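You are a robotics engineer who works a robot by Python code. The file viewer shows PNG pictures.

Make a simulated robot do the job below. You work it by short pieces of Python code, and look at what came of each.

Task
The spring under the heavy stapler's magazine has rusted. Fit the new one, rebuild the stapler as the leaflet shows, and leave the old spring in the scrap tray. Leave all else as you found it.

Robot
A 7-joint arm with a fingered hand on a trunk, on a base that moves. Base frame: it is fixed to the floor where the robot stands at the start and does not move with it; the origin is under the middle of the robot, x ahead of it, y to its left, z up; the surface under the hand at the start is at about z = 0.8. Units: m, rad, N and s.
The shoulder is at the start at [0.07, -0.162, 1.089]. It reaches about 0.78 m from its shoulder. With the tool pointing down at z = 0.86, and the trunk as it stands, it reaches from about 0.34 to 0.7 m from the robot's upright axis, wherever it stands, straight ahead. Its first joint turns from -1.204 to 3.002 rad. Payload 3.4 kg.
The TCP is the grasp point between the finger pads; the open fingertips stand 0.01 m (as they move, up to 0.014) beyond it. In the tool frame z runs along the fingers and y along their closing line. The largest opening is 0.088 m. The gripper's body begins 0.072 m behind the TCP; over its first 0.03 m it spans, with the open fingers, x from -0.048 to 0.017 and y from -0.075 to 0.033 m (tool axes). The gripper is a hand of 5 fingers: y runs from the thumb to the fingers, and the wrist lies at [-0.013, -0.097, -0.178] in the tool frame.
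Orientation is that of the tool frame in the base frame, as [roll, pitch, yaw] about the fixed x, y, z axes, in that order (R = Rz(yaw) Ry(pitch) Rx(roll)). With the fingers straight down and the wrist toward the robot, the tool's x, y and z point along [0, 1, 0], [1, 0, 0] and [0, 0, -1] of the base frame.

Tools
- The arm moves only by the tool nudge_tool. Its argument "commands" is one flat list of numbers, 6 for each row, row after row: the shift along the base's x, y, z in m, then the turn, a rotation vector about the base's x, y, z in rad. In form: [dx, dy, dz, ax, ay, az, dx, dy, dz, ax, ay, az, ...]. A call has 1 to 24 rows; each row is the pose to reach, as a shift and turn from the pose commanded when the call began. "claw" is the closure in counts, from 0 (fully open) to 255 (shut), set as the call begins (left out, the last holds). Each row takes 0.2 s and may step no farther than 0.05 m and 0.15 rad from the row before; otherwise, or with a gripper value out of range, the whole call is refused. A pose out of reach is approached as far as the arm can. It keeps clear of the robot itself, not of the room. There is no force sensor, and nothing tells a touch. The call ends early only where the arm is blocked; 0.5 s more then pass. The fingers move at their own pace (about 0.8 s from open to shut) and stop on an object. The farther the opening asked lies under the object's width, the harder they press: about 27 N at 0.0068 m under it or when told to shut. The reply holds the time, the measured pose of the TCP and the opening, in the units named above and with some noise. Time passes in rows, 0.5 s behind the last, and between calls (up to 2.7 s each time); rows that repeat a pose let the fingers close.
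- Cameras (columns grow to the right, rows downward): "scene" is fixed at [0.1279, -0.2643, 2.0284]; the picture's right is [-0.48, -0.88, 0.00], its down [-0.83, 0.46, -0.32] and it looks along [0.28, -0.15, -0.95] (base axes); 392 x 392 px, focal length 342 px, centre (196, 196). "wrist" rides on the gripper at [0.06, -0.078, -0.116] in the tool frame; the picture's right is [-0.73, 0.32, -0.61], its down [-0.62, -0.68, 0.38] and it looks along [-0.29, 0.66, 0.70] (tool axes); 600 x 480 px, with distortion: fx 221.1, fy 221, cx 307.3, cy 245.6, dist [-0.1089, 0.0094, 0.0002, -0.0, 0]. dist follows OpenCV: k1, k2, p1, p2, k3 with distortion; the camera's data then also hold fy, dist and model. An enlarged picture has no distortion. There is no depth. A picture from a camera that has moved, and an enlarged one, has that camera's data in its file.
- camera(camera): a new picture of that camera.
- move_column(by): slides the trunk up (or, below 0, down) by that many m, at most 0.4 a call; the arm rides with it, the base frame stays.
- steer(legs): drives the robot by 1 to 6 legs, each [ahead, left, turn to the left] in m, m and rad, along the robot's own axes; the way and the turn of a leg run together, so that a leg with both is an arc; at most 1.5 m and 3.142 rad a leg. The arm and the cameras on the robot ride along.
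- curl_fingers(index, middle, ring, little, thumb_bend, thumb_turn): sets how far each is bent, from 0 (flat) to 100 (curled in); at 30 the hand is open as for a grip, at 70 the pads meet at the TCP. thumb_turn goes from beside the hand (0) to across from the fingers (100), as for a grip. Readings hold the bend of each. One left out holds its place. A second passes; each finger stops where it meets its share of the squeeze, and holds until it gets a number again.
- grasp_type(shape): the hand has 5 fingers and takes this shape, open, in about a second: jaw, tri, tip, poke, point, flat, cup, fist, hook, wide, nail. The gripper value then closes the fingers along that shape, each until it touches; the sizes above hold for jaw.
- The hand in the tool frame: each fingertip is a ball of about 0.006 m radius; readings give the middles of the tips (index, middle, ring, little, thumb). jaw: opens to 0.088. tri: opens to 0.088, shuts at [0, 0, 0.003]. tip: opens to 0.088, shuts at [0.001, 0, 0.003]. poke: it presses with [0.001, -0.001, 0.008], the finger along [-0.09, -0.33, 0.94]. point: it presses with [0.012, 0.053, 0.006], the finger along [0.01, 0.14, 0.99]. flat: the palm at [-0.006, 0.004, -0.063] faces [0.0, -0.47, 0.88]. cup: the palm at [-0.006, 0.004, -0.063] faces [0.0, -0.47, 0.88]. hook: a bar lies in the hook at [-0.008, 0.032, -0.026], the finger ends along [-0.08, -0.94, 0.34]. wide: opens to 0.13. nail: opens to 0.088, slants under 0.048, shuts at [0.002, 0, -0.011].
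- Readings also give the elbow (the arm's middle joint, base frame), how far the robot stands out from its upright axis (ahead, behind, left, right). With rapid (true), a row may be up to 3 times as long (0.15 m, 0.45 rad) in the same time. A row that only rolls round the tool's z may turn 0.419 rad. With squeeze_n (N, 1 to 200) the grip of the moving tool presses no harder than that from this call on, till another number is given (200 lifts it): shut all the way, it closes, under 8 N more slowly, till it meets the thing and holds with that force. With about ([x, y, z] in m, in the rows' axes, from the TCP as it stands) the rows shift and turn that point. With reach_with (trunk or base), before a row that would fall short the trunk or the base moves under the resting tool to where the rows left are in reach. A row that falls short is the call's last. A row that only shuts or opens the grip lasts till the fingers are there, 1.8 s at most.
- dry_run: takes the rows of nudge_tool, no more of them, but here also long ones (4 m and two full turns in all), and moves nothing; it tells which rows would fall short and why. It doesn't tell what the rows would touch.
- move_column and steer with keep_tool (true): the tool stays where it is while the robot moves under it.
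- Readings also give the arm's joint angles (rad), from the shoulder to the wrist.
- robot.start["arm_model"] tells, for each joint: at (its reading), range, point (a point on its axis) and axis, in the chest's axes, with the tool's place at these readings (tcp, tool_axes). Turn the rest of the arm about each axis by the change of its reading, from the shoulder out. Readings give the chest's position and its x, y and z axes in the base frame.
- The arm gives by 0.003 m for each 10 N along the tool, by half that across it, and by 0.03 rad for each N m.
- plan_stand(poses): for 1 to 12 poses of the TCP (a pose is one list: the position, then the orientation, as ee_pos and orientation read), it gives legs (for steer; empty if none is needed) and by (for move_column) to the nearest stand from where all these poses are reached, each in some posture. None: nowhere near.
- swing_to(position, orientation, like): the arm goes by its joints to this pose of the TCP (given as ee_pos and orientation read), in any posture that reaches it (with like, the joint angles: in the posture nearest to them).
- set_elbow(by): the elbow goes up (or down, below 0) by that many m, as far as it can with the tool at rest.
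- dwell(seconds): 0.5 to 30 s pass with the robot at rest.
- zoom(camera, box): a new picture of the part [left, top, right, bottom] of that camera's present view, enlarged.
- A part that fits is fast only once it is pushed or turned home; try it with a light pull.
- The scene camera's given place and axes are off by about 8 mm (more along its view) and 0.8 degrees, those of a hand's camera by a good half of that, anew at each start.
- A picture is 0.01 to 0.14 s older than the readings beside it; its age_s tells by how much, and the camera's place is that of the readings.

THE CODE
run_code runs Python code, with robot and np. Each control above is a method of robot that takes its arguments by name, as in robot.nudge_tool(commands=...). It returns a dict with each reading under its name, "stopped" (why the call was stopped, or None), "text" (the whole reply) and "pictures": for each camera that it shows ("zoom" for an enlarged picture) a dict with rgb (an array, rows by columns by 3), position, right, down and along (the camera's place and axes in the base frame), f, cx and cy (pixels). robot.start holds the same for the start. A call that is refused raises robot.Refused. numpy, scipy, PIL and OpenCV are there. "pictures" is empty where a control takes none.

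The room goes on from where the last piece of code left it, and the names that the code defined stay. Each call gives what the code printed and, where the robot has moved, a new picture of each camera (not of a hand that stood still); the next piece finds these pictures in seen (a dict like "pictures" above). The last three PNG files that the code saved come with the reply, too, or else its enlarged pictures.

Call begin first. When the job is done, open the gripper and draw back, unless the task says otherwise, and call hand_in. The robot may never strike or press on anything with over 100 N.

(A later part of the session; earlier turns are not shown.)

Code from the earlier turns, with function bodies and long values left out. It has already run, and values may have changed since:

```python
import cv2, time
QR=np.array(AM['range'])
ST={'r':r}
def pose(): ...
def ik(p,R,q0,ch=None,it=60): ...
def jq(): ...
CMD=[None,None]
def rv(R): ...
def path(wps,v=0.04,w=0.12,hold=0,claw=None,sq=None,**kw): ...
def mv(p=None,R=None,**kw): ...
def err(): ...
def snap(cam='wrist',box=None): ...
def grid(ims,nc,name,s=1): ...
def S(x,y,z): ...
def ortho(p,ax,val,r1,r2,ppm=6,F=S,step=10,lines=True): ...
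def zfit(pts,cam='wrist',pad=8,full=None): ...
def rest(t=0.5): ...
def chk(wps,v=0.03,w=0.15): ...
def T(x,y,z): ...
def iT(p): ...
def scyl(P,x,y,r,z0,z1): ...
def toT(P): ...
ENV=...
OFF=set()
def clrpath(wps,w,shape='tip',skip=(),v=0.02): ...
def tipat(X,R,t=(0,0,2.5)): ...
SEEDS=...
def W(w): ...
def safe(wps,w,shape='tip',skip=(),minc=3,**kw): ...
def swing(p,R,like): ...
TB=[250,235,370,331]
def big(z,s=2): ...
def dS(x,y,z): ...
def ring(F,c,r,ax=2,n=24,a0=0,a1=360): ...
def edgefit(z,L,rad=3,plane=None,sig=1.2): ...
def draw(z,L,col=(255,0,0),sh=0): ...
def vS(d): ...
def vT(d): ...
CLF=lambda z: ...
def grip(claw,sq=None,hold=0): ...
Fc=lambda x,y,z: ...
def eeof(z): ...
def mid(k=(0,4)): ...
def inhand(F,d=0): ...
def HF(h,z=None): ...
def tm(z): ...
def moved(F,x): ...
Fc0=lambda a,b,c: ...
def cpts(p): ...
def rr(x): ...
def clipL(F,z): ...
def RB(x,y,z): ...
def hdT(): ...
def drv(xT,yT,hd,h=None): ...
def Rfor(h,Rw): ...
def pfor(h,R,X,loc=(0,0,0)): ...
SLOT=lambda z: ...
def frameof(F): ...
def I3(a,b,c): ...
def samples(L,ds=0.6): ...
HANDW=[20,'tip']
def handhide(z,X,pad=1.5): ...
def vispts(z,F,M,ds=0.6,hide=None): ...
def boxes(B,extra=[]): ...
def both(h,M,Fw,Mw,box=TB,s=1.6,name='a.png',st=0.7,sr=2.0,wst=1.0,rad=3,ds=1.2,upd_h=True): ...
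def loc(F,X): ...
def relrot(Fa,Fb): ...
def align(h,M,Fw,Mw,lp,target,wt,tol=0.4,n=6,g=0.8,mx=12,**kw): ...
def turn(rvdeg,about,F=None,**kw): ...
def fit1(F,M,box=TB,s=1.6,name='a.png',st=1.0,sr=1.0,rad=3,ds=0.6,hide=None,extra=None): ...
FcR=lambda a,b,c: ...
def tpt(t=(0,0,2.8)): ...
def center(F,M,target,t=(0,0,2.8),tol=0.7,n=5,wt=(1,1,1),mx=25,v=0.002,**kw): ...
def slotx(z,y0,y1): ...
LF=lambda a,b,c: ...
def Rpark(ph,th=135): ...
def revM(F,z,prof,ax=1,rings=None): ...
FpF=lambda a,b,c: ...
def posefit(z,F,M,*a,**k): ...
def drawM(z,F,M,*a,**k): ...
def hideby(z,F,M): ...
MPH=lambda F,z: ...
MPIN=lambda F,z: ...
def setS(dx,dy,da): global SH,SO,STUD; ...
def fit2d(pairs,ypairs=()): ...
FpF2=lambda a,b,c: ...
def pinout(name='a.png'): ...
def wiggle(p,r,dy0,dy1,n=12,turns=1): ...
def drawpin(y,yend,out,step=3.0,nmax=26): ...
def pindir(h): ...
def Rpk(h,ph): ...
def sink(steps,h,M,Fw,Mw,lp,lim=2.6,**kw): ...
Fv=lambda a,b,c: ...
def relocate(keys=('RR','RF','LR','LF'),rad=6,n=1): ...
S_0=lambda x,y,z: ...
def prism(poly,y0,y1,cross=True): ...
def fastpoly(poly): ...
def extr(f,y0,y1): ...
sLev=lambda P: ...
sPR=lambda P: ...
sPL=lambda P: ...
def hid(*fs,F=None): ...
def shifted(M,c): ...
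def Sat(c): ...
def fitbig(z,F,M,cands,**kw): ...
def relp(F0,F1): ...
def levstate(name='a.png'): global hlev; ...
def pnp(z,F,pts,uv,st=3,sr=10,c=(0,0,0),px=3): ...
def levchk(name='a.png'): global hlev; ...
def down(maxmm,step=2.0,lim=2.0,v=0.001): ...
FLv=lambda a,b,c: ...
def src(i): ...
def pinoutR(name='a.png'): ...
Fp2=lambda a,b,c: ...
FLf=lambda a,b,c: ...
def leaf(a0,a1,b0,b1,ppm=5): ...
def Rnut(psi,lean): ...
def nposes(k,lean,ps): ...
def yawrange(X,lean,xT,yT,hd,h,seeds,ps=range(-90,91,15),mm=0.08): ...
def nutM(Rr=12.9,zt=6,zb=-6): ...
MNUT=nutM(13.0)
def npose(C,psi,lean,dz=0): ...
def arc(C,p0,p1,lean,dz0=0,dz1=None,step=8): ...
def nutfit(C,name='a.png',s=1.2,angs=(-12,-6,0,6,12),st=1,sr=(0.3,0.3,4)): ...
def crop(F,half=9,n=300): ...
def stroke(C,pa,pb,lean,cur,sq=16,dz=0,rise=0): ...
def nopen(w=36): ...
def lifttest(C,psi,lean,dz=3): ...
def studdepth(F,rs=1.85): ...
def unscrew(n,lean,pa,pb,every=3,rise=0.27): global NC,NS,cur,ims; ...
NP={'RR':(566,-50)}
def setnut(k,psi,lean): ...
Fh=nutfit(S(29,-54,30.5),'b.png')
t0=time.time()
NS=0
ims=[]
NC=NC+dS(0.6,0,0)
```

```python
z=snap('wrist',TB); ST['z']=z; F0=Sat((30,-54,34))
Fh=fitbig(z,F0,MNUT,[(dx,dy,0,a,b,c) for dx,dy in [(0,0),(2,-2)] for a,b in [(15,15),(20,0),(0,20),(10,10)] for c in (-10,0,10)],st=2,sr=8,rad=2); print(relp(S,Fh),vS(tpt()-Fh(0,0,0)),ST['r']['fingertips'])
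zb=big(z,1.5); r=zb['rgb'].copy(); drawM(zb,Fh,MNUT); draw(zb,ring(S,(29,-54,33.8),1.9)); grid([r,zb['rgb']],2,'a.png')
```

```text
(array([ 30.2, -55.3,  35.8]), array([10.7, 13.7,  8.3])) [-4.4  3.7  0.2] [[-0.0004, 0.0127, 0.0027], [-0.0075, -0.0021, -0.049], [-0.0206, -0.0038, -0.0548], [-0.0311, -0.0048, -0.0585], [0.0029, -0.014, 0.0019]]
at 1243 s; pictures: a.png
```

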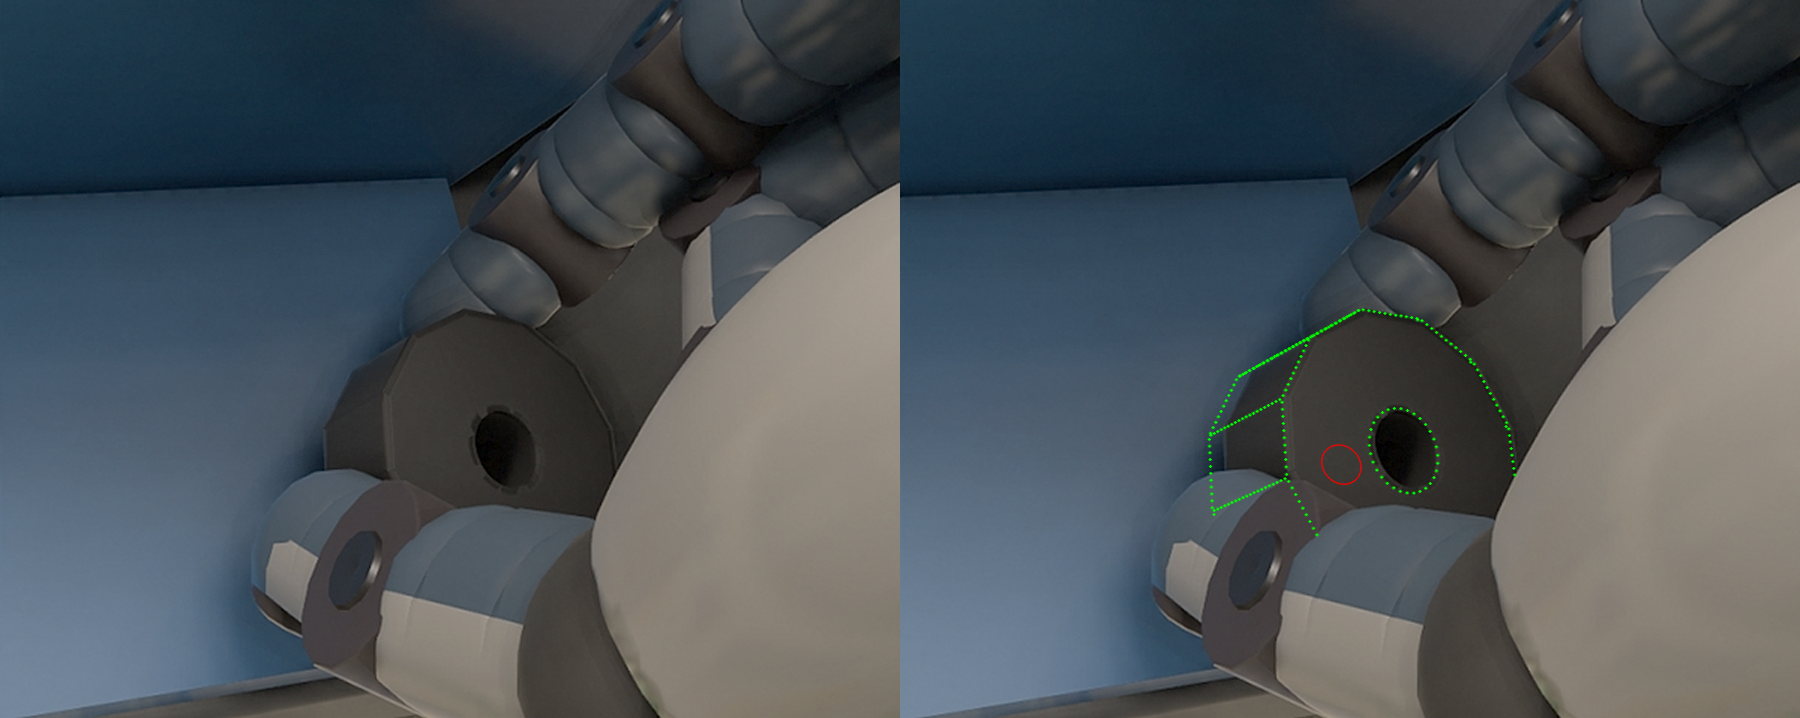

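```python
MNUT=nutM(13.0,6,-4.2)
mv(npose(NC,55,20,0.5)[0],v=0.001,sq=5,claw=255,hold=2); ims=[]; Fh=nutfit(NC,None); ims.append(ST['raw'])
nopen(37); rest(); Fh=nutfit(NC,None,sr=(2,2,4)); ims.append(ST['zb']['rgb']); print(studdepth(Fh)); grid(ims,2,'a.png')
```

```text
nut [ 31.7 -54.5  33.6] [-0.1 -0.1 -1.1] tip-nut [-4.6  2.6  2.1] err [-3.1  2.7  1.8] [ 0.2 -0.1  0.5] w 0.0174
   nut [ 28.4 -54.   35. ] [ 0.5  2.4 12.5] tip-nut [-0.1  0.6 -1. ] err [-1.5  0.2 -1.3] [ 0.1 -0.1 -0.1] w 0.0365
(6.6, -3.5)
at 1246 s; pictures: scene, wrist, a.png
```

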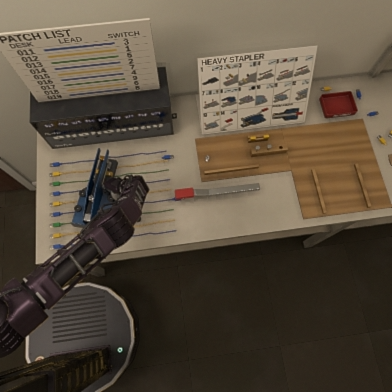

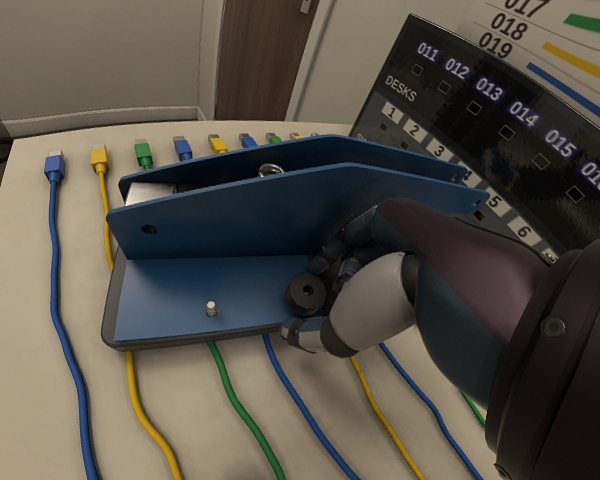

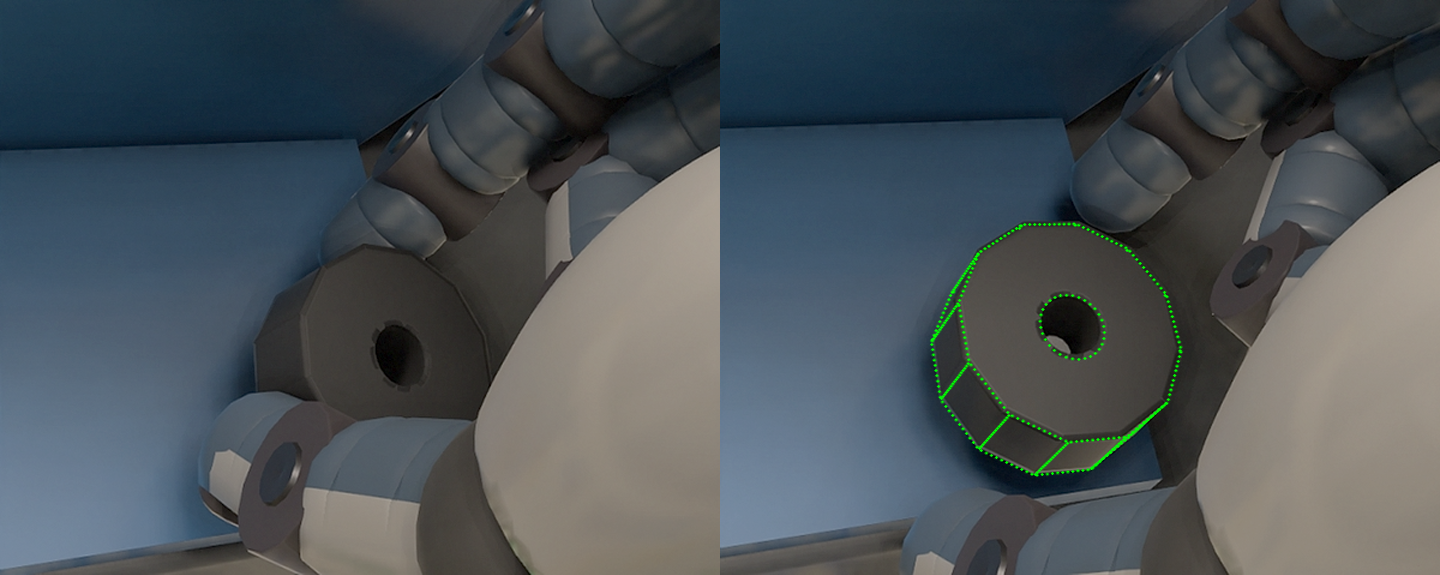

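```python
def npose(C,psi,lean,dz=0): R=Rnut(psi,lean); return (tipat(C+[0,0,dz/1000],R,(0.9,0,2.5)),R)
def nutpick(C,psi0,lean,cur,zoff=0.3,sq=14):
    "centre on a free nut by sight, flats to the fingers"
    Fh=nutfit(C,None); a=relp(S,Fh)[1][2]+15; psi=a+30*round((psi0-a)/30); C=Fh(0,0,0); path(arc(C,cur,psi,lean,(CMD[0]-npose(C,cur,lean)[0])[2]*1000) if abs(cur-psi)>1 else [],w=0.15)
    mv(npose(C,psi,lean,zoff)[0],v=0.004)
    for i in range(3):
        Fh=nutfit(C,None); e=Fh(0,0,zoff)-tpt((0.6,0,2.5)); 
        if np.linalg.norm(e[:2])<0.0007 and abs(e[2])<0.0015: break
        mv(CMD[0]+e*[0.8,0.8,0.5],v=0.002)
    mv(claw=255,sq=sq); HANDW[0]=22; Fh=nutfit(C,'a.png'); return psi
def nutlift(C):
    for dz in (2.5,3,4,8):
        mv(CMD[0]+[0,0,dz/1000],v=0.0015); e=vS(err()[0])
        if e[2]<-2.5: print('held',e); return False
    nutfit(CMD[0]+CMD[1]@[0,0,0.0025],'a.png',sr=(3,3,4)); return True
psi=nutpick(S(29,-54,34),25,20,55); print(psi,nutlift(NC))
```

```text
nut [ 28.3 -54.1  35.5] [ 0.1  0.3 12.1] tip-nut [ 0.   0.7 -1.4] err [-1.5  0.2 -1.3] [ 0.1 -0.1 -0.1] w 0.0365
   nut [ 28.3 -55.8  36.1] [ 0.  -0.1 11.2] tip-nut [-0.9 -0.3 -1.9] err [-2.2 -0.1 -1.3] [ 0.2 -0.4 -0.3] w 0.0365
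   nut [ 27.5 -54.3  35.5] [ 0.  -0.  11.2] tip-nut [ 0.4 -0.6  0.1] err [-1.2 -0.2 -0.6] [ 0.1 -0.4 -0.3] w 0.0365
   nut [ 28.4 -53.9  33.6] [-0.   0.  -8.5] tip-nut [-0.4 -1.3  1.7] err [-1.  -0.5 -0.9] [ 0.1 -0.4 -0.3] w 0.0194
   nut [ 28.2 -52.3  53.1] [ 0.8 -2.7 12.1] tip-nut [ 0.4 -0.6 -0.8] err [-0.2  1.1 -1.1] [ 0.1 -0.4 -0.2] w 0.0177
27.1 True
at 1254 s; pictures: scene, wrist, a.png
```

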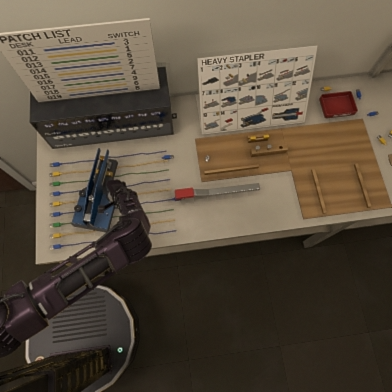

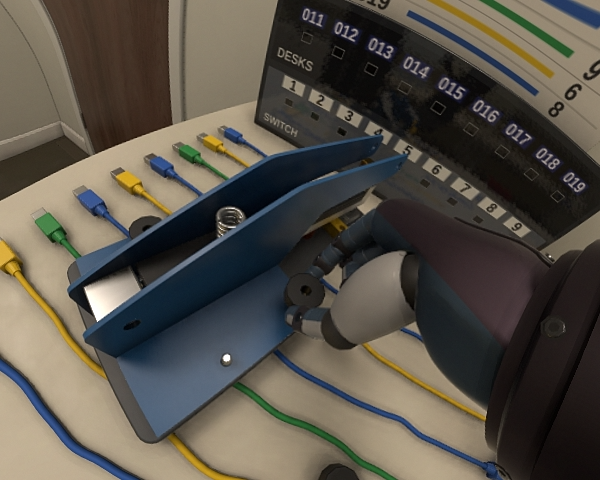

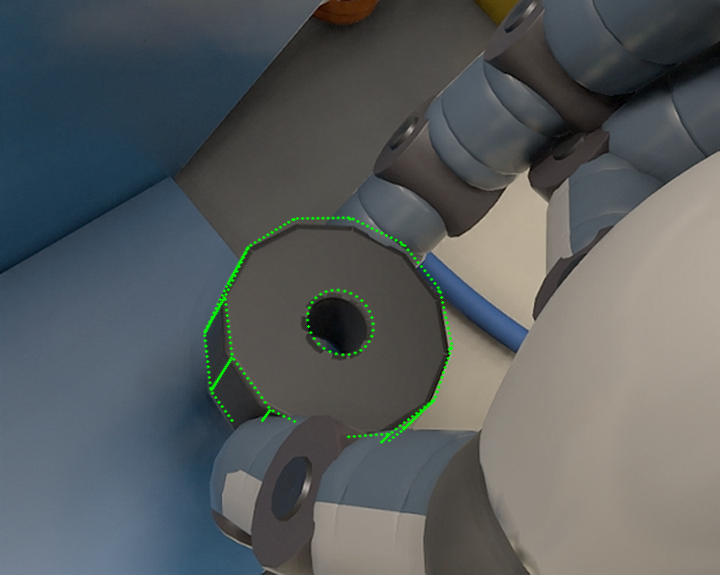

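```python
NP['RF']=(646,-45); OFF.add('nutRF')
safe([npose(S(29,-60,70),psi,20)],22)
def setnut(k,psi,lean):
    x,y=NP[k]; w=[npose(T(x,y,50),psi,lean),npose(T(x,y,13),psi,lean)]; print(chk(w)); safe(w,22,v=0.015); rest()
    down(7.5,step=1.5,lim=1.6); nopen(36); mv(CMD[0]+[0,0,0.015],v=0.004); Fh=nutfit(T(x,y,9.5),'a.png',st=2); NP[k]=tuple(iT(Fh(0,0,0))[:2].round(1)); print(NP)
    ENV['p'+k]=(lambda x,y:lambda P:scyl(toT(P),x,y,13,0,16))(*NP[k])
setnut('RF',18,20); ENV['pRR']=lambda P:scyl(toT(P),567.9,-50.3,13,0,16)
out=[]
for x,y in [(0.175,0.5),(0.2,0.6),(0.3,0.66),(0.2,0.7)]:
    for hd in (-10,10,30):
        for h in (1.3,1.4):
            a=yawrange(S(-29,54,30),-30,x,y,hd,h,SEEDS[:1]+SEEDS[3:5]); 
            if a[0]>=90: b=yawrange(S(29,54,30),-30,x,y,hd,h,[a[3]]); out.append((a[0]+b[0],a[1:3],b[1:3],x,y,hd,h,a[3]))
out.sort(key=lambda o:-o[0])
for o in out[:8]: print(o)
```

```text
(0.441, 0.937, array([ 0.85,  1.02, -1.76,  0.94,  0.05,  0.36,  1.84]))
   down 1.5 lag -1.2 (start -1.2 ) z 12.4
   down 3.0 lag -0.1 (start -1.2 ) z 11.9
   down 4.5 lag -0.2 (start -1.2 ) z 10.4
   down 6.0 lag 1.1 (start -1.2 ) z 10.2
   nut [  49.8 -132.4    8.8] [ 0.1  0.  -2.8] tip-nut [ 0.2 -0.7 10.9] err [-0.2 -0.2 -1. ] [-0.   0.1 -0.3] w 0.0361
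{'RR': (np.float64(567.8646479983533), np.float64(-50.30739147416203)), 'RF': (np.float64(645.2), np.float64(-45.1))}
(240, (-75, 90), (-60, 60), 0.2, 0.6, 30, 1.3, [0.45, 1.48, -1.81, 1.57, 0.07, -0.88, 2.09])
(225, (-60, 75), (-60, 45), 0.3, 0.66, 10, 1.3, [0.51, 1.44, -1.74, 1.65, -0.1, -0.9, 1.87])
(225, (-90, 75), (-75, 45), 0.3, 0.66, 30, 1.3, [0.22, 1.5, -1.96, 1.58, -0.26, -0.92, 2.58])
(210, (-60, 90), (-30, 60), 0.175, 0.5, 30, 1.4, [0.37, 1.08, -1.62, 1.26, 0.17, -0.99, 1.96])
(195, (-30, 60), (-45, 90), 0.2, 0.6, 10, 1.3, [0.69, 1.25, -1.65, 1.55, 0.16, -0.99, 1.54])
(195, (-30, 90), (-45, 75), 0.3, 0.66, -10, 1.3, [0.72, 1.15, -1.61, 1.59, 0.03, -0.93, 1.34])
(180, (-45, 90), (-15, 75), 0.175, 0.5, 10, 1.4, [0.6, 0.81, -1.61, 1.16, 0.12, -1.04, 1.6])
(180, (-30, 90), (-30, 75), 0.175, 0.5, 30, 1.3, [0.56, 1.38, -1.72, 1.72, 0.22, -1.16, 1.9])
at 1264 s; pictures: scene, wrist, a.png
```

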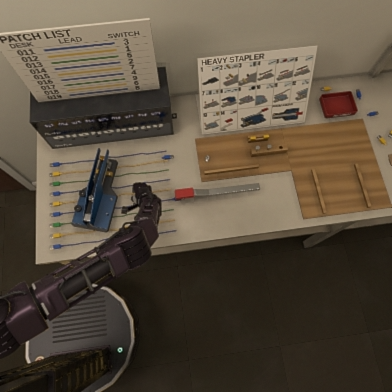

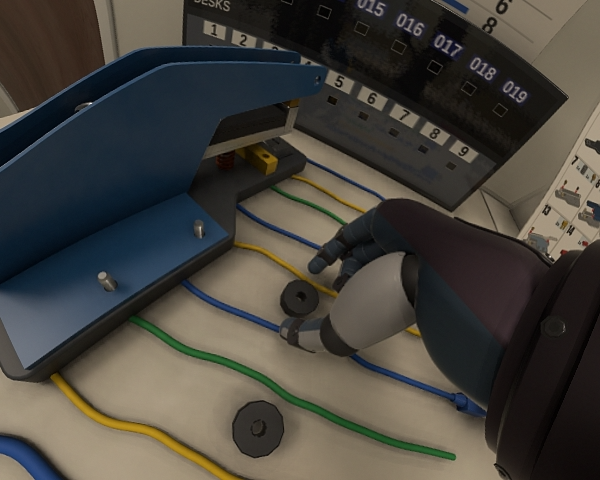

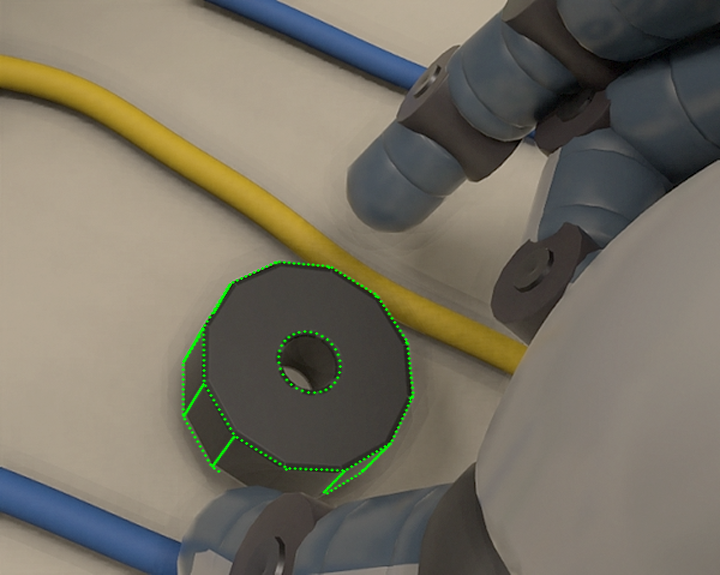

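```python
w=[npose(T(646,-45,90),18,20),(T(600,0,230),Rnut(0,0)),(RB(0.36,-0.30,1.05),Rnut(-20,-15))]; print(chk(w)); safe(w,36)
drv(0.23,0.61,27,1.3); print(jq(),iT(pose()[0]))
NC=S(-29,54,30); w=[npose(S(-29,60,130),0,-30),npose(NC,0,-30,16)]; print(chk(w),clrpath(w,37)); safe(w,37,claw=W(37)); rest(); HANDW[0]=37
Fh=nutfit(NC,'a.png',s=1.6); print(studdepth(Fh))
for C in (NC,S(29,54,30)):
    w=[npose(C,0,-30,16),npose(C,0,-30)]+arc(C,0,-50,-30)+arc(C,-50,55,-30); print(chk(w),clrpath(w,37,skip=('nutLR','nutLF')))
```

```text
(-0.621, 0.968, array([ 2.01,  1.11, -2.42,  2.46,  0.84, -1.41,  1.99]))
Traceback (most recent call last):
  File "code159", line 2, in <module>
    w=[npose(T(646,-45,90),18,20),(T(600,0,230),Rnut(0,0)),(RB(0.36,-0.30,1.05),Rnut(-20,-15))]; print(chk(w)); safe(w,36)
                                                                                                                ~~~~^^^^^^
  File "code38", line 17, in safe
    if c[0]<0.02 or c[1]<0.9 or k[0]<minc: raise Exception('unsafe %s %s'%(c,k))
                                           ^^^^^^^^^^^^^^^^^^^^^^^^^^^^^^^^^^^^^
Exception: unsafe (-0.621, 0.968, array([ 2.01,  1.11, -2.42,  2.46,  0.84, -1.41,  1.99])) (19.2, 'index', 'pRF')
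at 1264 s; pictures: none, as the robot has not moved
```

```python
w=[npose(T(646,-45,90),18,20),(RB(0.42,-0.36,1.04),Rnut(10,5))]; print(chk(w)); safe(w,36)
drv(0.23,0.61,27,1.3); print(jq(),iT(pose()[0]))
NC=S(-29,54,30); w=[npose(S(-29,70,150),20,-30),npose(NC,0,-30,16)]; print(chk(w),clrpath(w,37)); safe(w,37,claw=W(37)); rest(); HANDW[0]=37
Fh=nutfit(NC,'a.png',s=1.6); print(studdepth(Fh))
for C in (NC,S(29,54,30)):
    w=[npose(C,0,-30,16),npose(C,0,-30)]+arc(C,0,-50,-30)+arc(C,-50,55,-30); print(chk(w),clrpath(w,37,skip=('nutLR','nutLF')))
```

```text
(-0.661, 0.968, array([ 2.97,  2.45, -2.57,  2.12, -2.41,  1.41,  3.  ]))
Traceback (most recent call last):
  File "code160", line 2, in <module>
    w=[npose(T(646,-45,90),18,20),(RB(0.42,-0.36,1.04),Rnut(10,5))]; print(chk(w)); safe(w,36)
                                                                                    ~~~~^^^^^^
  File "code38", line 17, in safe
    if c[0]<0.02 or c[1]<0.9 or k[0]<minc: raise Exception('unsafe %s %s'%(c,k))
                                           ^^^^^^^^^^^^^^^^^^^^^^^^^^^^^^^^^^^^^
Exception: unsafe (-0.661, 0.968, array([ 2.97,  2.45, -2.57,  2.12, -2.41,  1.41,  3.  ])) (19.2, 'index', 'pRF')
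at 1264 s; pictures: none, as the robot has not moved
```

```python
print(jq(),iT(CMD[0]),iT(w[1][0]),chk(w[:1]),chk(w,v=0.01,w=0.05))
def dry(wps):
    rows=[]
    for p,R in wps: rows+=list(np.array(p)-CMD[0])+list(rv((CMD[1] if R is None else R)@CMD[1].T))
    return robot.dry_run(commands=[float(a) for a in rows])['text']
print(dry(w)[:900])
```

```text
[ 0.986  1.044 -1.984  1.014  0.321  0.339  1.669] [646.0005 -46.7008  24.0414] [597.0912 -13.8779 240.    ] (0.464, 0.968, array([ 1.25,  1.21, -2.1 ,  1.28, -0.08,  0.26,  2.06])) (-0.597, 0.955, array([ 2.97,  2.45, -2.57,  2.12, -2.41,  1.41,  3.  ]))
would fall short: row 2 (row 2: joint 6, 7 at its end (1 is at the shoulder); short by 0.086 m and 0.157 rad; another posture of the arm reaches the last pose; with reach_with the robot looks for a place from which the rows are in reach)
fingertips at the last pose, as now bent (base frame): [[0.57, -0.244, 1.035], [0.54, -0.24, 1.078], [0.531, -0.251, 1.084], [0.525, -0.26, 1.088], [0.528, -0.22, 1.036]]
at 1264 s; pictures: scene, wrist
```

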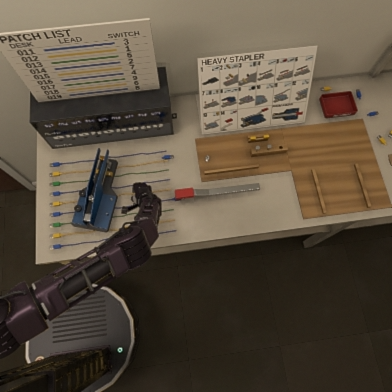

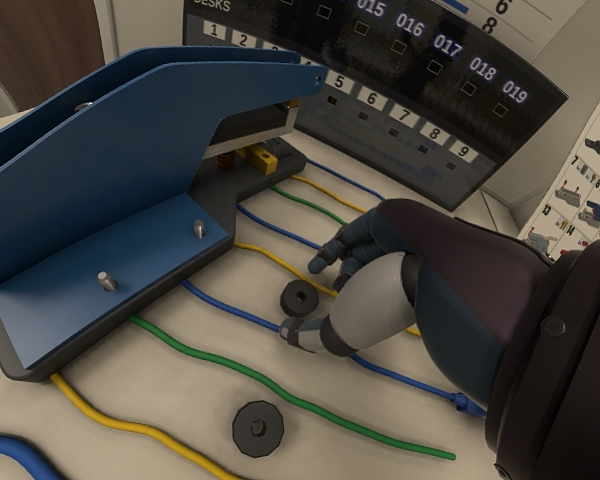

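```python
safe([npose(T(646,-60,170),18,20)],36)
p,R=RB(0.42,-0.36,1.05),Rnut(10,0); print(ik(p,R,[0.9,1.4,-1.6,1.9,0.5,-0.9,1.4])); swing(p,R,[0.9,1.4,-1.6,1.9,0.5,-0.9,1.4]); print(jq())
drv(0.23,0.61,27,1.3); print(jq(),iT(pose()[0]))
NC=S(-29,54,30); w=[npose(S(-29,70,150),20,-30),npose(NC,0,-30,16)]; print(chk(w),clrpath(w,37)); safe(w,37,claw=W(37)); rest(); HANDW[0]=37
Fh=nutfit(NC,'a.png',s=1.6); print(studdepth(Fh))
for C in (NC,S(29,54,30)):
    w=[npose(C,0,-30,16),npose(C,0,-30)]+arc(C,0,-50,-30)+arc(C,-50,55,-30); print(chk(w),clrpath(w,37,skip=('nutLR','nutLF')))
```

```text
(array([ 0.8931,  1.5771, -1.176 ,  2.1368,  0.8837, -0.8901,  0.9676]), np.float64(1.8410966031475738e-16), np.float64(0.3764385784408608))
[ 1.855  1.578 -2.124  2.145  0.887 -0.913  0.965]
base [0.4392 0.483  0.101 ] T [0.2299 0.611 ]
[ 1.855  1.576 -2.124  2.145  0.887 -0.911  0.965] [764.2587 484.9978 250.1   ]
(0.283, 0.971, array([ 0.36,  1.55, -1.71,  1.69,  0.02, -0.93,  2.08])) (9.9, 'index', 'nutLR')
   nut [-29.5  53.7  31.8] [ 0.1  0.5 -1.2] tip-nut [ 0.3 -2.9 15.2] err [-0.2 -2.4  0.7] [ 0.2  0.2 -0.1] w 0.035
(3.2, -3.4)
(-0.101, 0.958, array([ 1.99,  2.26, -2.57,  1.41,  0.34,  0.14,  0.12])) (4.0, 'index', 'plateL')
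(-0.192, 0.945, array([ 1.96,  2.01, -2.57,  1.28,  0.92,  0.28, -0.18])) (4.0, 'index', 'plateL')
at 1274 s; pictures: scene, wrist, a.png
```

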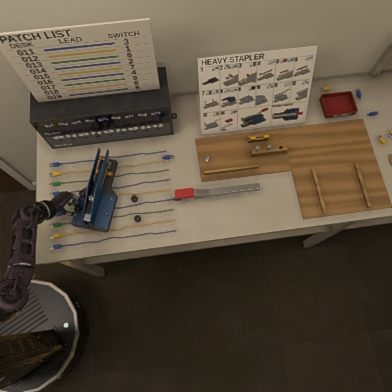

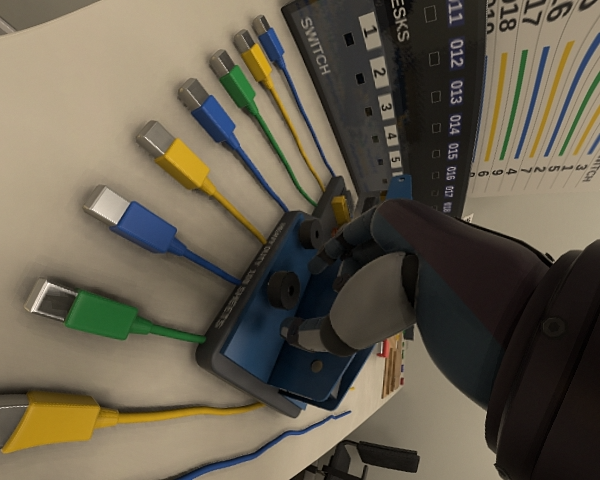

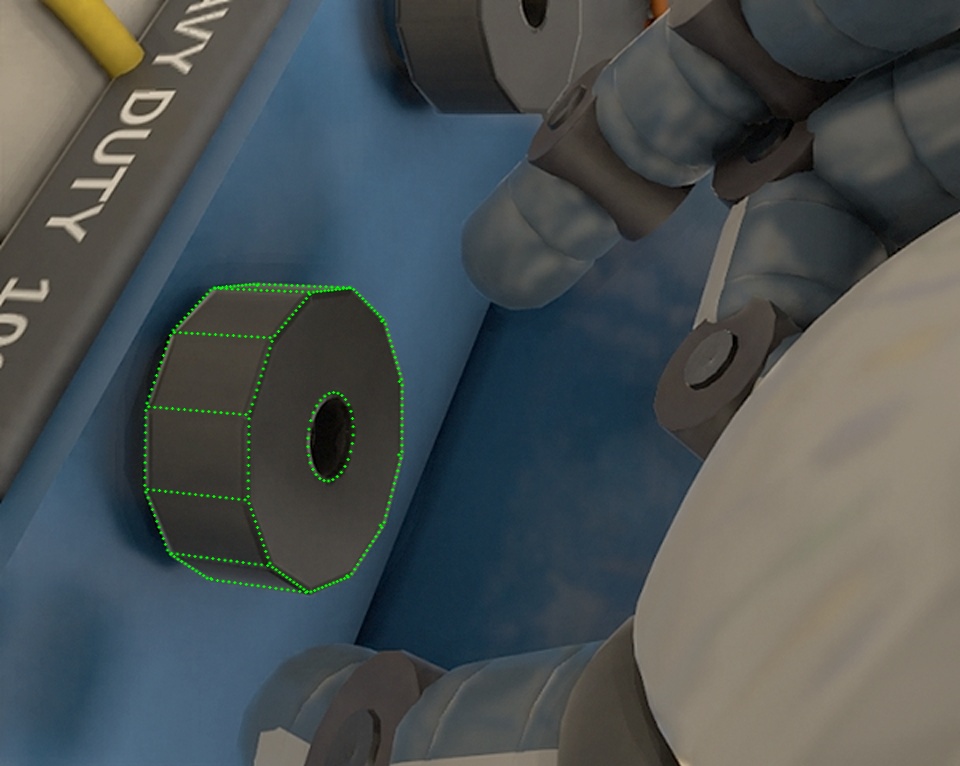

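```python
print(jq(),ST['r']['elbow'] if 'elbow' in ST['r'] else list(ST['r'].keys()))
for C in (NC,S(29,54,30)):
    w=[npose(C,0,-30,16),npose(C,0,-30)]+arc(C,0,-50,-30,step=13)+arc(C,-50,55,-30,step=13); print(dry(w)[:330])
    for a in (-50,-40,-30,30,45,55): print(a,chk([npose(C,0,-30,16),npose(C,0,-30)]+arc(C,0,a,-30)))
```

```text
[ 2.391  2.553 -2.567  1.689  0.01  -0.951  0.586] [0.3892, 0.1287, 1.1015]
would fall short: row 2, 3, 4, 5, 6, 7, 8, 9, 10, 11, 12 (row 2: joint 2, 3 at its end (1 is at the shoulder); short by 0.017 m and 0.0 rad; another posture of the arm reaches the last pose; with reach_with the robot looks for a place from which the rows are in reach)
fingertips at the last pose, as now bent (base frame): [[0.66
-50 (-0.064, 0.964, array([ 2.92,  2.57, -2.55,  1.35, -0.23, -1.41,  0.91]))
-40 (-0.031, 0.964, array([ 2.81,  2.57, -2.57,  1.43, -0.18, -1.41,  0.87]))
-30 (-0.029, 0.964, array([ 2.71,  2.57, -2.57,  1.51, -0.14, -1.34,  0.81]))
30 (-0.019, 0.958, array([ 2.22,  2.5 , -2.57,  1.57,  0.23, -0.37,  0.2 ]))
45 (-0.062, 0.958, array([ 2.08,  2.36, -2.57,  1.48,  0.45, -0.07,  0.  ]))
55 (-0.101, 0.958, array([ 2.  ,  2.26, -2.57,  1.41,  0.33,  0.14,  0.13]))
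would fall short: row 5, 6, 7, 8 (row 5: joint 1, 2, 3 at its end (1 is at the shoulder); short by 0.001 m and 0.105 rad; another posture of the arm reaches the last pose; with reach_with the robot looks for a place from which the rows are in reach)
fingertips at the last pose, as now bent (base frame): [[0.71, -0.118, 0.829], [
-50 (-0.084, 0.945, array([ 2.97,  2.48, -2.57,  1.04, -0.24, -1.41,  0.9 ]))
-40 (-0.043, 0.95, array([ 2.97,  2.52, -2.57,  1.15, -0.23, -1.35,  0.79]))
-30 (-0.005, 0.955, array([ 2.96,  2.56, -2.57,  1.24, -0.21, -1.25,  0.67]))
30 (-0.008, 0.955, array([ 2.42,  2.44, -2.57,  1.37,  0.53, -0.4 , -0.17]))
45 (-0.116, 0.955, array([ 2.18,  2.2 , -2.57,  1.31,  1.26, -0.03, -0.68]))
55 (-0.192, 0.955, array([ 1.96,  2.01, -2.57,  1.28,  0.93,  0.28, -0.19]))
at 1274 s; pictures: scene, wrist
```

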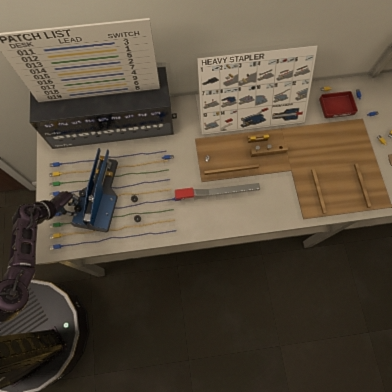

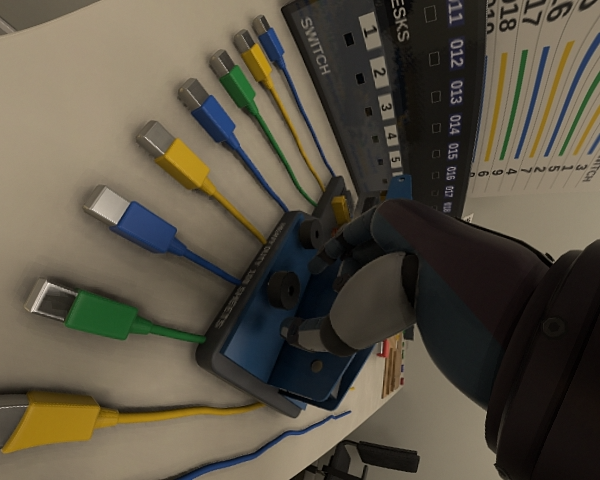

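```python
mv(npose(S(-29,75,120),0,-30)[0],v=0.02); print(jq())
p,R=npose(S(-29,90,130),0,-30); swing(p,R,[0.36,1.3,-1.6,1.69,0.02,-0.93,2.08]); print(jq(),ST['r']['elbow'],ST['r']['chest position'])
for C in (NC,S(29,54,30)):
    w=[npose(C,0,-30,16),npose(C,0,-30)]+arc(C,0,-50,-30,step=13)+arc(C,-50,55,-30,step=13); print(chk(w),dry(w)[:230])
```

```text
[ 2.157  2.374 -2.496  1.963  0.148 -1.164  0.764]
[ 0.248  1.773 -1.433  2.014  0.176 -1.049  1.897] [0.5482, 0.0209, 1.3342] [0.4345, 0.479, 1.3015]
(0.213, 0.955, array([-0.3 ,  1.49, -1.35,  1.38, -1.29, -0.84,  2.56])) every row is in reach
fingertips at the last pose, as now bent (base frame): [[0.665, -0.081, 0.829], [0.634, -0.074, 0.871], [0.634, -0.082, 0.884], [0.635, -0.088, 0.893], [0.617, -0.094, 0.83]]
(0.233, 0.955, array([-0.26,  1.44, -1.21,  1.16, -1.5 , -0.65,  2.76])) every row is in reach
fingertips at the last pose, as now bent (base frame): [[0.709, -0.118, 0.829], [0.678, -0.111, 0.871], [0.679, -0.119, 0.884], [0.679, -0.125, 0.893], [0.662, -0.131, 0.83]]
at 1280 s; pictures: scene, wrist
```

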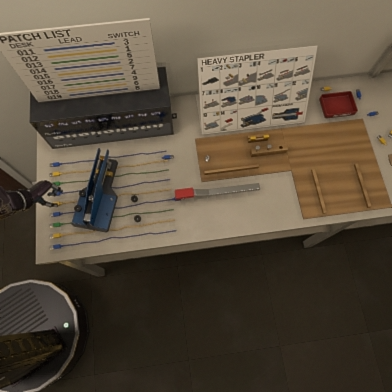

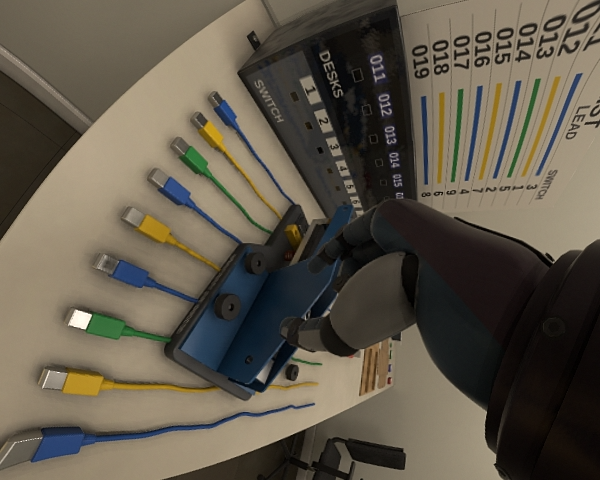

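```python
safe([npose(NC,0,-30,16)],37,v=0.02); rest(); print(jq())
Fh=nutfit(S(-29,54,31),None); NC=S(-29.3,53.8,31.8); safe([npose(NC,0,-30)],37,skip=('nutLR',),v=0.004); cur=0; NS=0; ims=[]
def unscrew2(n,lean,pa,pb,rise=0.26,sq=15):
    global NC,NS,cur,ims
    for i in range(n):
        stroke(NC,pa,pb,lean,cur,sq=sq,rise=rise); cur=pb; NC=NC+[0,0,rise/1000]; NS+=1; e=vS(err()[0]); wd=ST['r']['grip_width']
        nopen(37); print(NS,e,wd,jq().round(1),end=' '); Fh=nutfit(NC-[0,0,0.0007],None); ims.append(crop(Fh,20,300))
        if np.min(np.r_[jq()-QR[:,0],QR[:,1]-jq()])<0.05: print('joint end'); break
unscrew2(6,-30,-48,53); grid(ims,6,'a.png')
```

```text
[ 0.178  1.548 -1.52   1.696  0.028 -0.941  2.061]
   nut [-30.3  54.2  31.1] [ 0.1  0.5 -0. ] tip-nut [ 0.9 -0.2 15.7] err [1.  1.3 1.1] [-0.1  0.1 -0. ] w 0.0349
1 [-1.3  0.7 -0.3] 0.0177 [-0.1  1.5 -1.6  1.4 -1.2 -0.9  2.5]    nut [-28.7  53.2  31.4] [  0.1   0.5 -12.7] tip-nut [ 0.5 -2.   0.6] err [ 0.5 -1.2  0.1] [0.1 0.3 0.2] w 0.0376
2 [-1.2  1.6  0.1] 0.0158 [-0.2  1.5 -1.5  1.4 -1.2 -0.9  2.5]    nut [-29.4  53.1  31.1] [ 0.   0.5 -4. ] tip-nut [ 0.7 -1.4  1. ] err [0.2 0.  0.1] [ 0.2  0.1 -0.1] w 0.0379
3 [-1.2 -0.3  0.7] 0.0178 [-0.1  1.5 -1.6  1.4 -1.2 -0.9  2.5]    nut [-28.   54.4  32.3] [ 0.   0.3 -2.9] tip-nut [ 1.1 -1.5  0.2] err [ 1.2  0.1 -0.4] [ 0.2  0.  -0.3] w 0.038
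4 [-0.2  0.3 -0.5] 0.0173 [-0.2  1.5 -1.5  1.4 -1.2 -0.9  2.5]    nut [-28.3  54.1  32.2] [ 0.   0.4 -5.3] tip-nut [ 0.7 -2.4  0.9] err [ 0.4 -1.5  0.3] [-0. -0. -0.] w 0.0365
5 [1.1 0.7 0.1] 0.0183 [-0.2  1.5 -1.4  1.4 -1.2 -0.9  2.5]    nut [-29.   55.7  32.5] [-0.   0.2 -3.6] tip-nut [ 0.5 -1.2  1. ] err [1.  0.3 0.1] [0.  0.1 0. ] w 0.038
6 [ 0.2 -0.8  1. ] 0.0168 [-0.2  1.5 -1.5  1.4 -1.2 -0.9  2.5]    nut [-28.6  54.5  33.7] [  0.    0.3 -12.6] tip-nut [ 0.6 -2.   0.6] err [-0.4 -0.7  0.5] [-0.1  0.2 -0.3] w 0.0366
at 1335 s; pictures: scene, wrist, a.png
```

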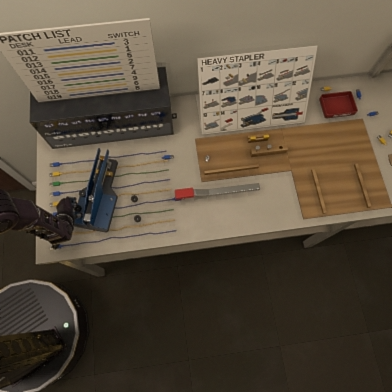

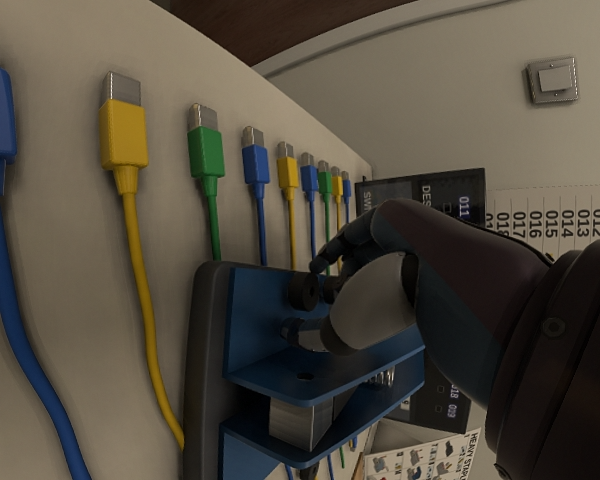

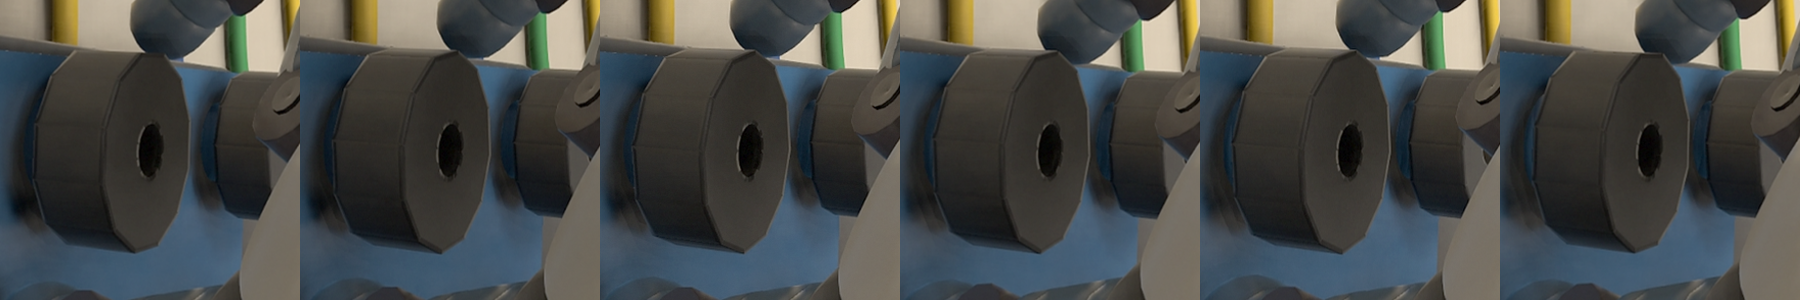

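```python
ims=[]; NC=NC+dS(0,0.6,-0.3); unscrew2(9,-30,-48,53)
def finish(lean,pa,pb,nmax=5):
    global NC,NS,cur
    for i in range(nmax):
        stroke(NC,pa,pb,lean,cur,sq=13,rise=0.25); cur=pb; NC=NC+[0,0,0.00025]; NS+=1
        Fh,e=lifttest(NC,pb,lean,3); print(NS,'lag',round(e,1)); ims.append(crop(Fh,20,300))
        mv(npose(NC,pb,lean,0)[0],v=0.003); nopen(37)
        if e>-1.4: return True
    return False
print(finish(-30,-48,53,3)); grid(ims,6,'a.png')
```

```text
7 [-0.4 -0.1  0.5] 0.019 [-0.3  1.5 -1.4  1.4 -1.2 -0.9  2.5]    nut [-28.8  53.6  33.3] [0.  0.3 5.3] tip-nut [ 0.9 -0.6  0.5] err [0.1 0.6 1.2] [ 0.2  0.1 -0.2] w 0.0371
8 [-0.5 -0.5  0.3] 0.0185 [-0.2  1.5 -1.5  1.4 -1.2 -0.9  2.5]    nut [-29.2  54.4  33.8] [-0.1  0.2  3.5] tip-nut [ 1.4 -0.9  0.3] err [ 0.6 -1.6 -0.8] [ 0.1 -0.  -0.4] w 0.0369
9 [-0.8 -0.4  1.2] 0.0185 [-0.3  1.5 -1.4  1.4 -1.2 -0.9  2.5]    nut [-29.9  54.3  33.4] [-0.1  0.3  4. ] tip-nut [ 0.7 -1.3  1.2] err [-0.7 -0.5  1.2] [0.  0.1 0. ] w 0.0361
10 [0.2 0.5 0.3] 0.017 [-0.2  1.5 -1.5  1.4 -1.2 -0.9  2.5]    nut [-28.5  54.1  34.3] [-0.   0.3  3.9] tip-nut [ 0.7 -0.2  0.5] err [ 0.   0.1 -0. ] [ 0.2 -0.2 -0.2] w 0.0381
11 [-0.4  0.1  0.8] 0.0196 [-0.3  1.5 -1.4  1.4 -1.2 -0.9  2.5]    nut [-28.8  54.7  34.8] [0.  0.2 3.4] tip-nut [ 0.9 -0.7  1.2] err [-0.  -0.2  1.3] [ 0.1  0.1 -0.2] w 0.0375
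12 [ 0.4 -0.7  1.3] 0.0185 [-0.2  1.5 -1.5  1.4 -1.2 -0.9  2.5]    nut [-27.8  53.9  34.6] [0.  0.2 4.9] tip-nut [ 1.  -0.5  1.1] err [ 0.6 -1.1  1.3] [ 0.4  0.1 -0.3] w 0.0375
13 [ 1.  -0.6  1. ] 0.0194 [-0.3  1.5 -1.4  1.4 -1.2 -0.9  2.5]    nut [-29.7  53.5  34.4] [-0.1  0.2  5.2] tip-nut [ 0.9 -0.9  1. ] err [-0.5 -0.5  0.5] [ 0.2  0.  -0.1] w 0.0355
14 [ 0.1 -0.9  0.1] 0.02 [-0.2  1.5 -1.4  1.4 -1.2 -0.9  2.5]    nut [-29.2  54.3  34.8] [-0.   0.2  4.9] tip-nut [ 1.5 -0.8  0.6] err [ 0.6 -0.7  0.3] [ 0.2 -0.1 -0.3] w 0.0376
15 [-1.1 -0.7  0.2] 0.0199 [-0.3  1.5 -1.4  1.4 -1.2 -0.9  2.5]    nut [-29.5  54.3  35.8] [0.  0.2 4.2] tip-nut [ 0.6 -1.3  0.3] err [ 0.5 -0.8 -1.2] [ 0.1  0.  -0.1] w 0.0383
   nut [-26.2  54.   37.6] [0.2 0.8 5.9] tip-nut [-1.6 -1.   1.7] err [-1.1 -1.9 -0.4] [-0.   0.1 -0.1] w 0.022
16 lag 0.0
True
at 1427 s; pictures: scene, wrist, a.png
```

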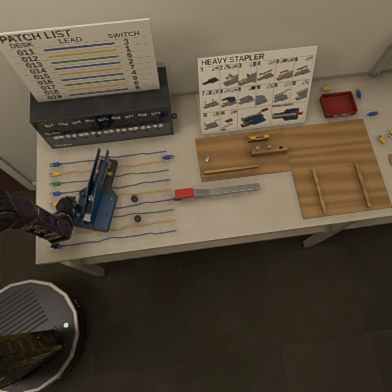

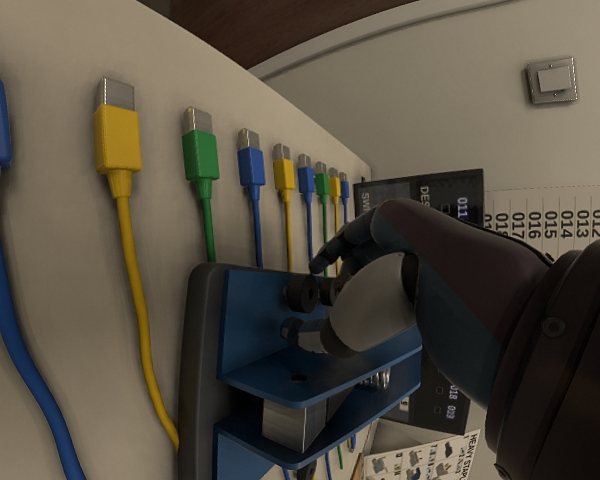

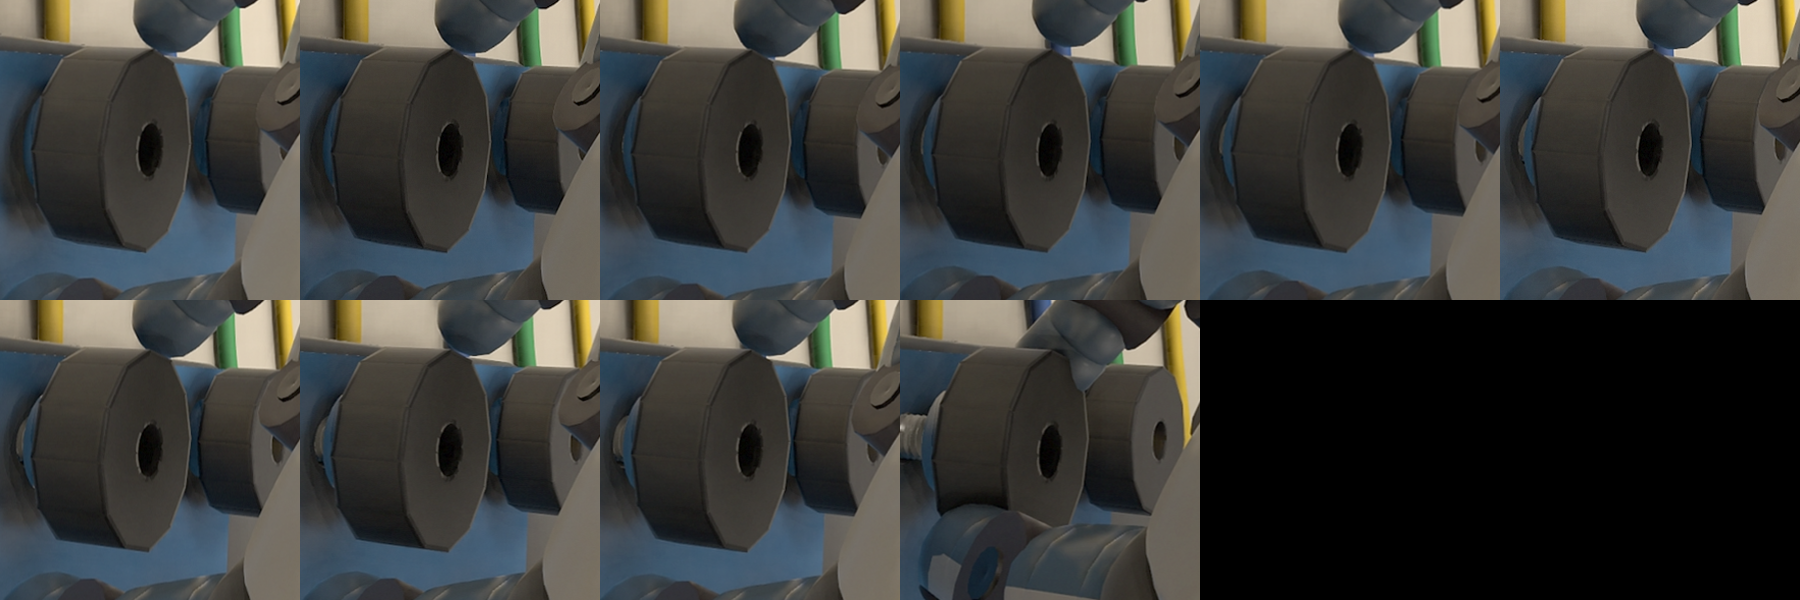

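```python
psi=nutpick(S(-29,54,35),18,-30,53,zoff=0.8); print(psi,nutlift(NC)); OFF.add('nutLR')
w=[npose(S(-29,65,75),psi,-30),npose(T(690,190,90),18,-30)]; print(chk(w)); safe(w,22); rest()
f=snap(); z=zfit([T(640,120,0),T(800,120,0),T(640,260,0),T(800,260,0)],full=f,pad=0)
grid([ortho(z,'z',2,(600,850),(80,300),3.5,T,step=20)],1,'b.png')
```

```text
nut [-28.3  53.9  35.4] [0.  0.2 3.7] tip-nut [ 1.1 -0.5  1.1] err [ 1.7 -0.4  0.7] [-0.   0.1 -0.2] w 0.0381
   nut [-29.4  53.5  35.5] [-0.1  0.3  3.9] tip-nut [ 0.7 -0.7  1.4] err [ 0.9 -0.3  0.2] [-0.1 -0.3  0.1] w 0.0379
   nut [-29.5  53.8  35.2] [-0.2  0.2 10.5] tip-nut [ 1.2 -1.   2. ] err [ 1.4 -0.4  0.5] [-0.1 -0.3  0.2] w 0.0219
   nut [-27.9  54.5  51.9] [-0.3  0.3 10. ] tip-nut [ 0.9 -1.9  2.7] err [0.2 0.3 0.4] [-0.  -0.2  0.1] w 0.0195
18.7 True
(0.528, 1.0, array([ 0.  ,  1.67, -1.23,  1.77, -0.1 , -0.81,  1.88]))
at 1436 s; pictures: scene, wrist, a.png, b.png
```

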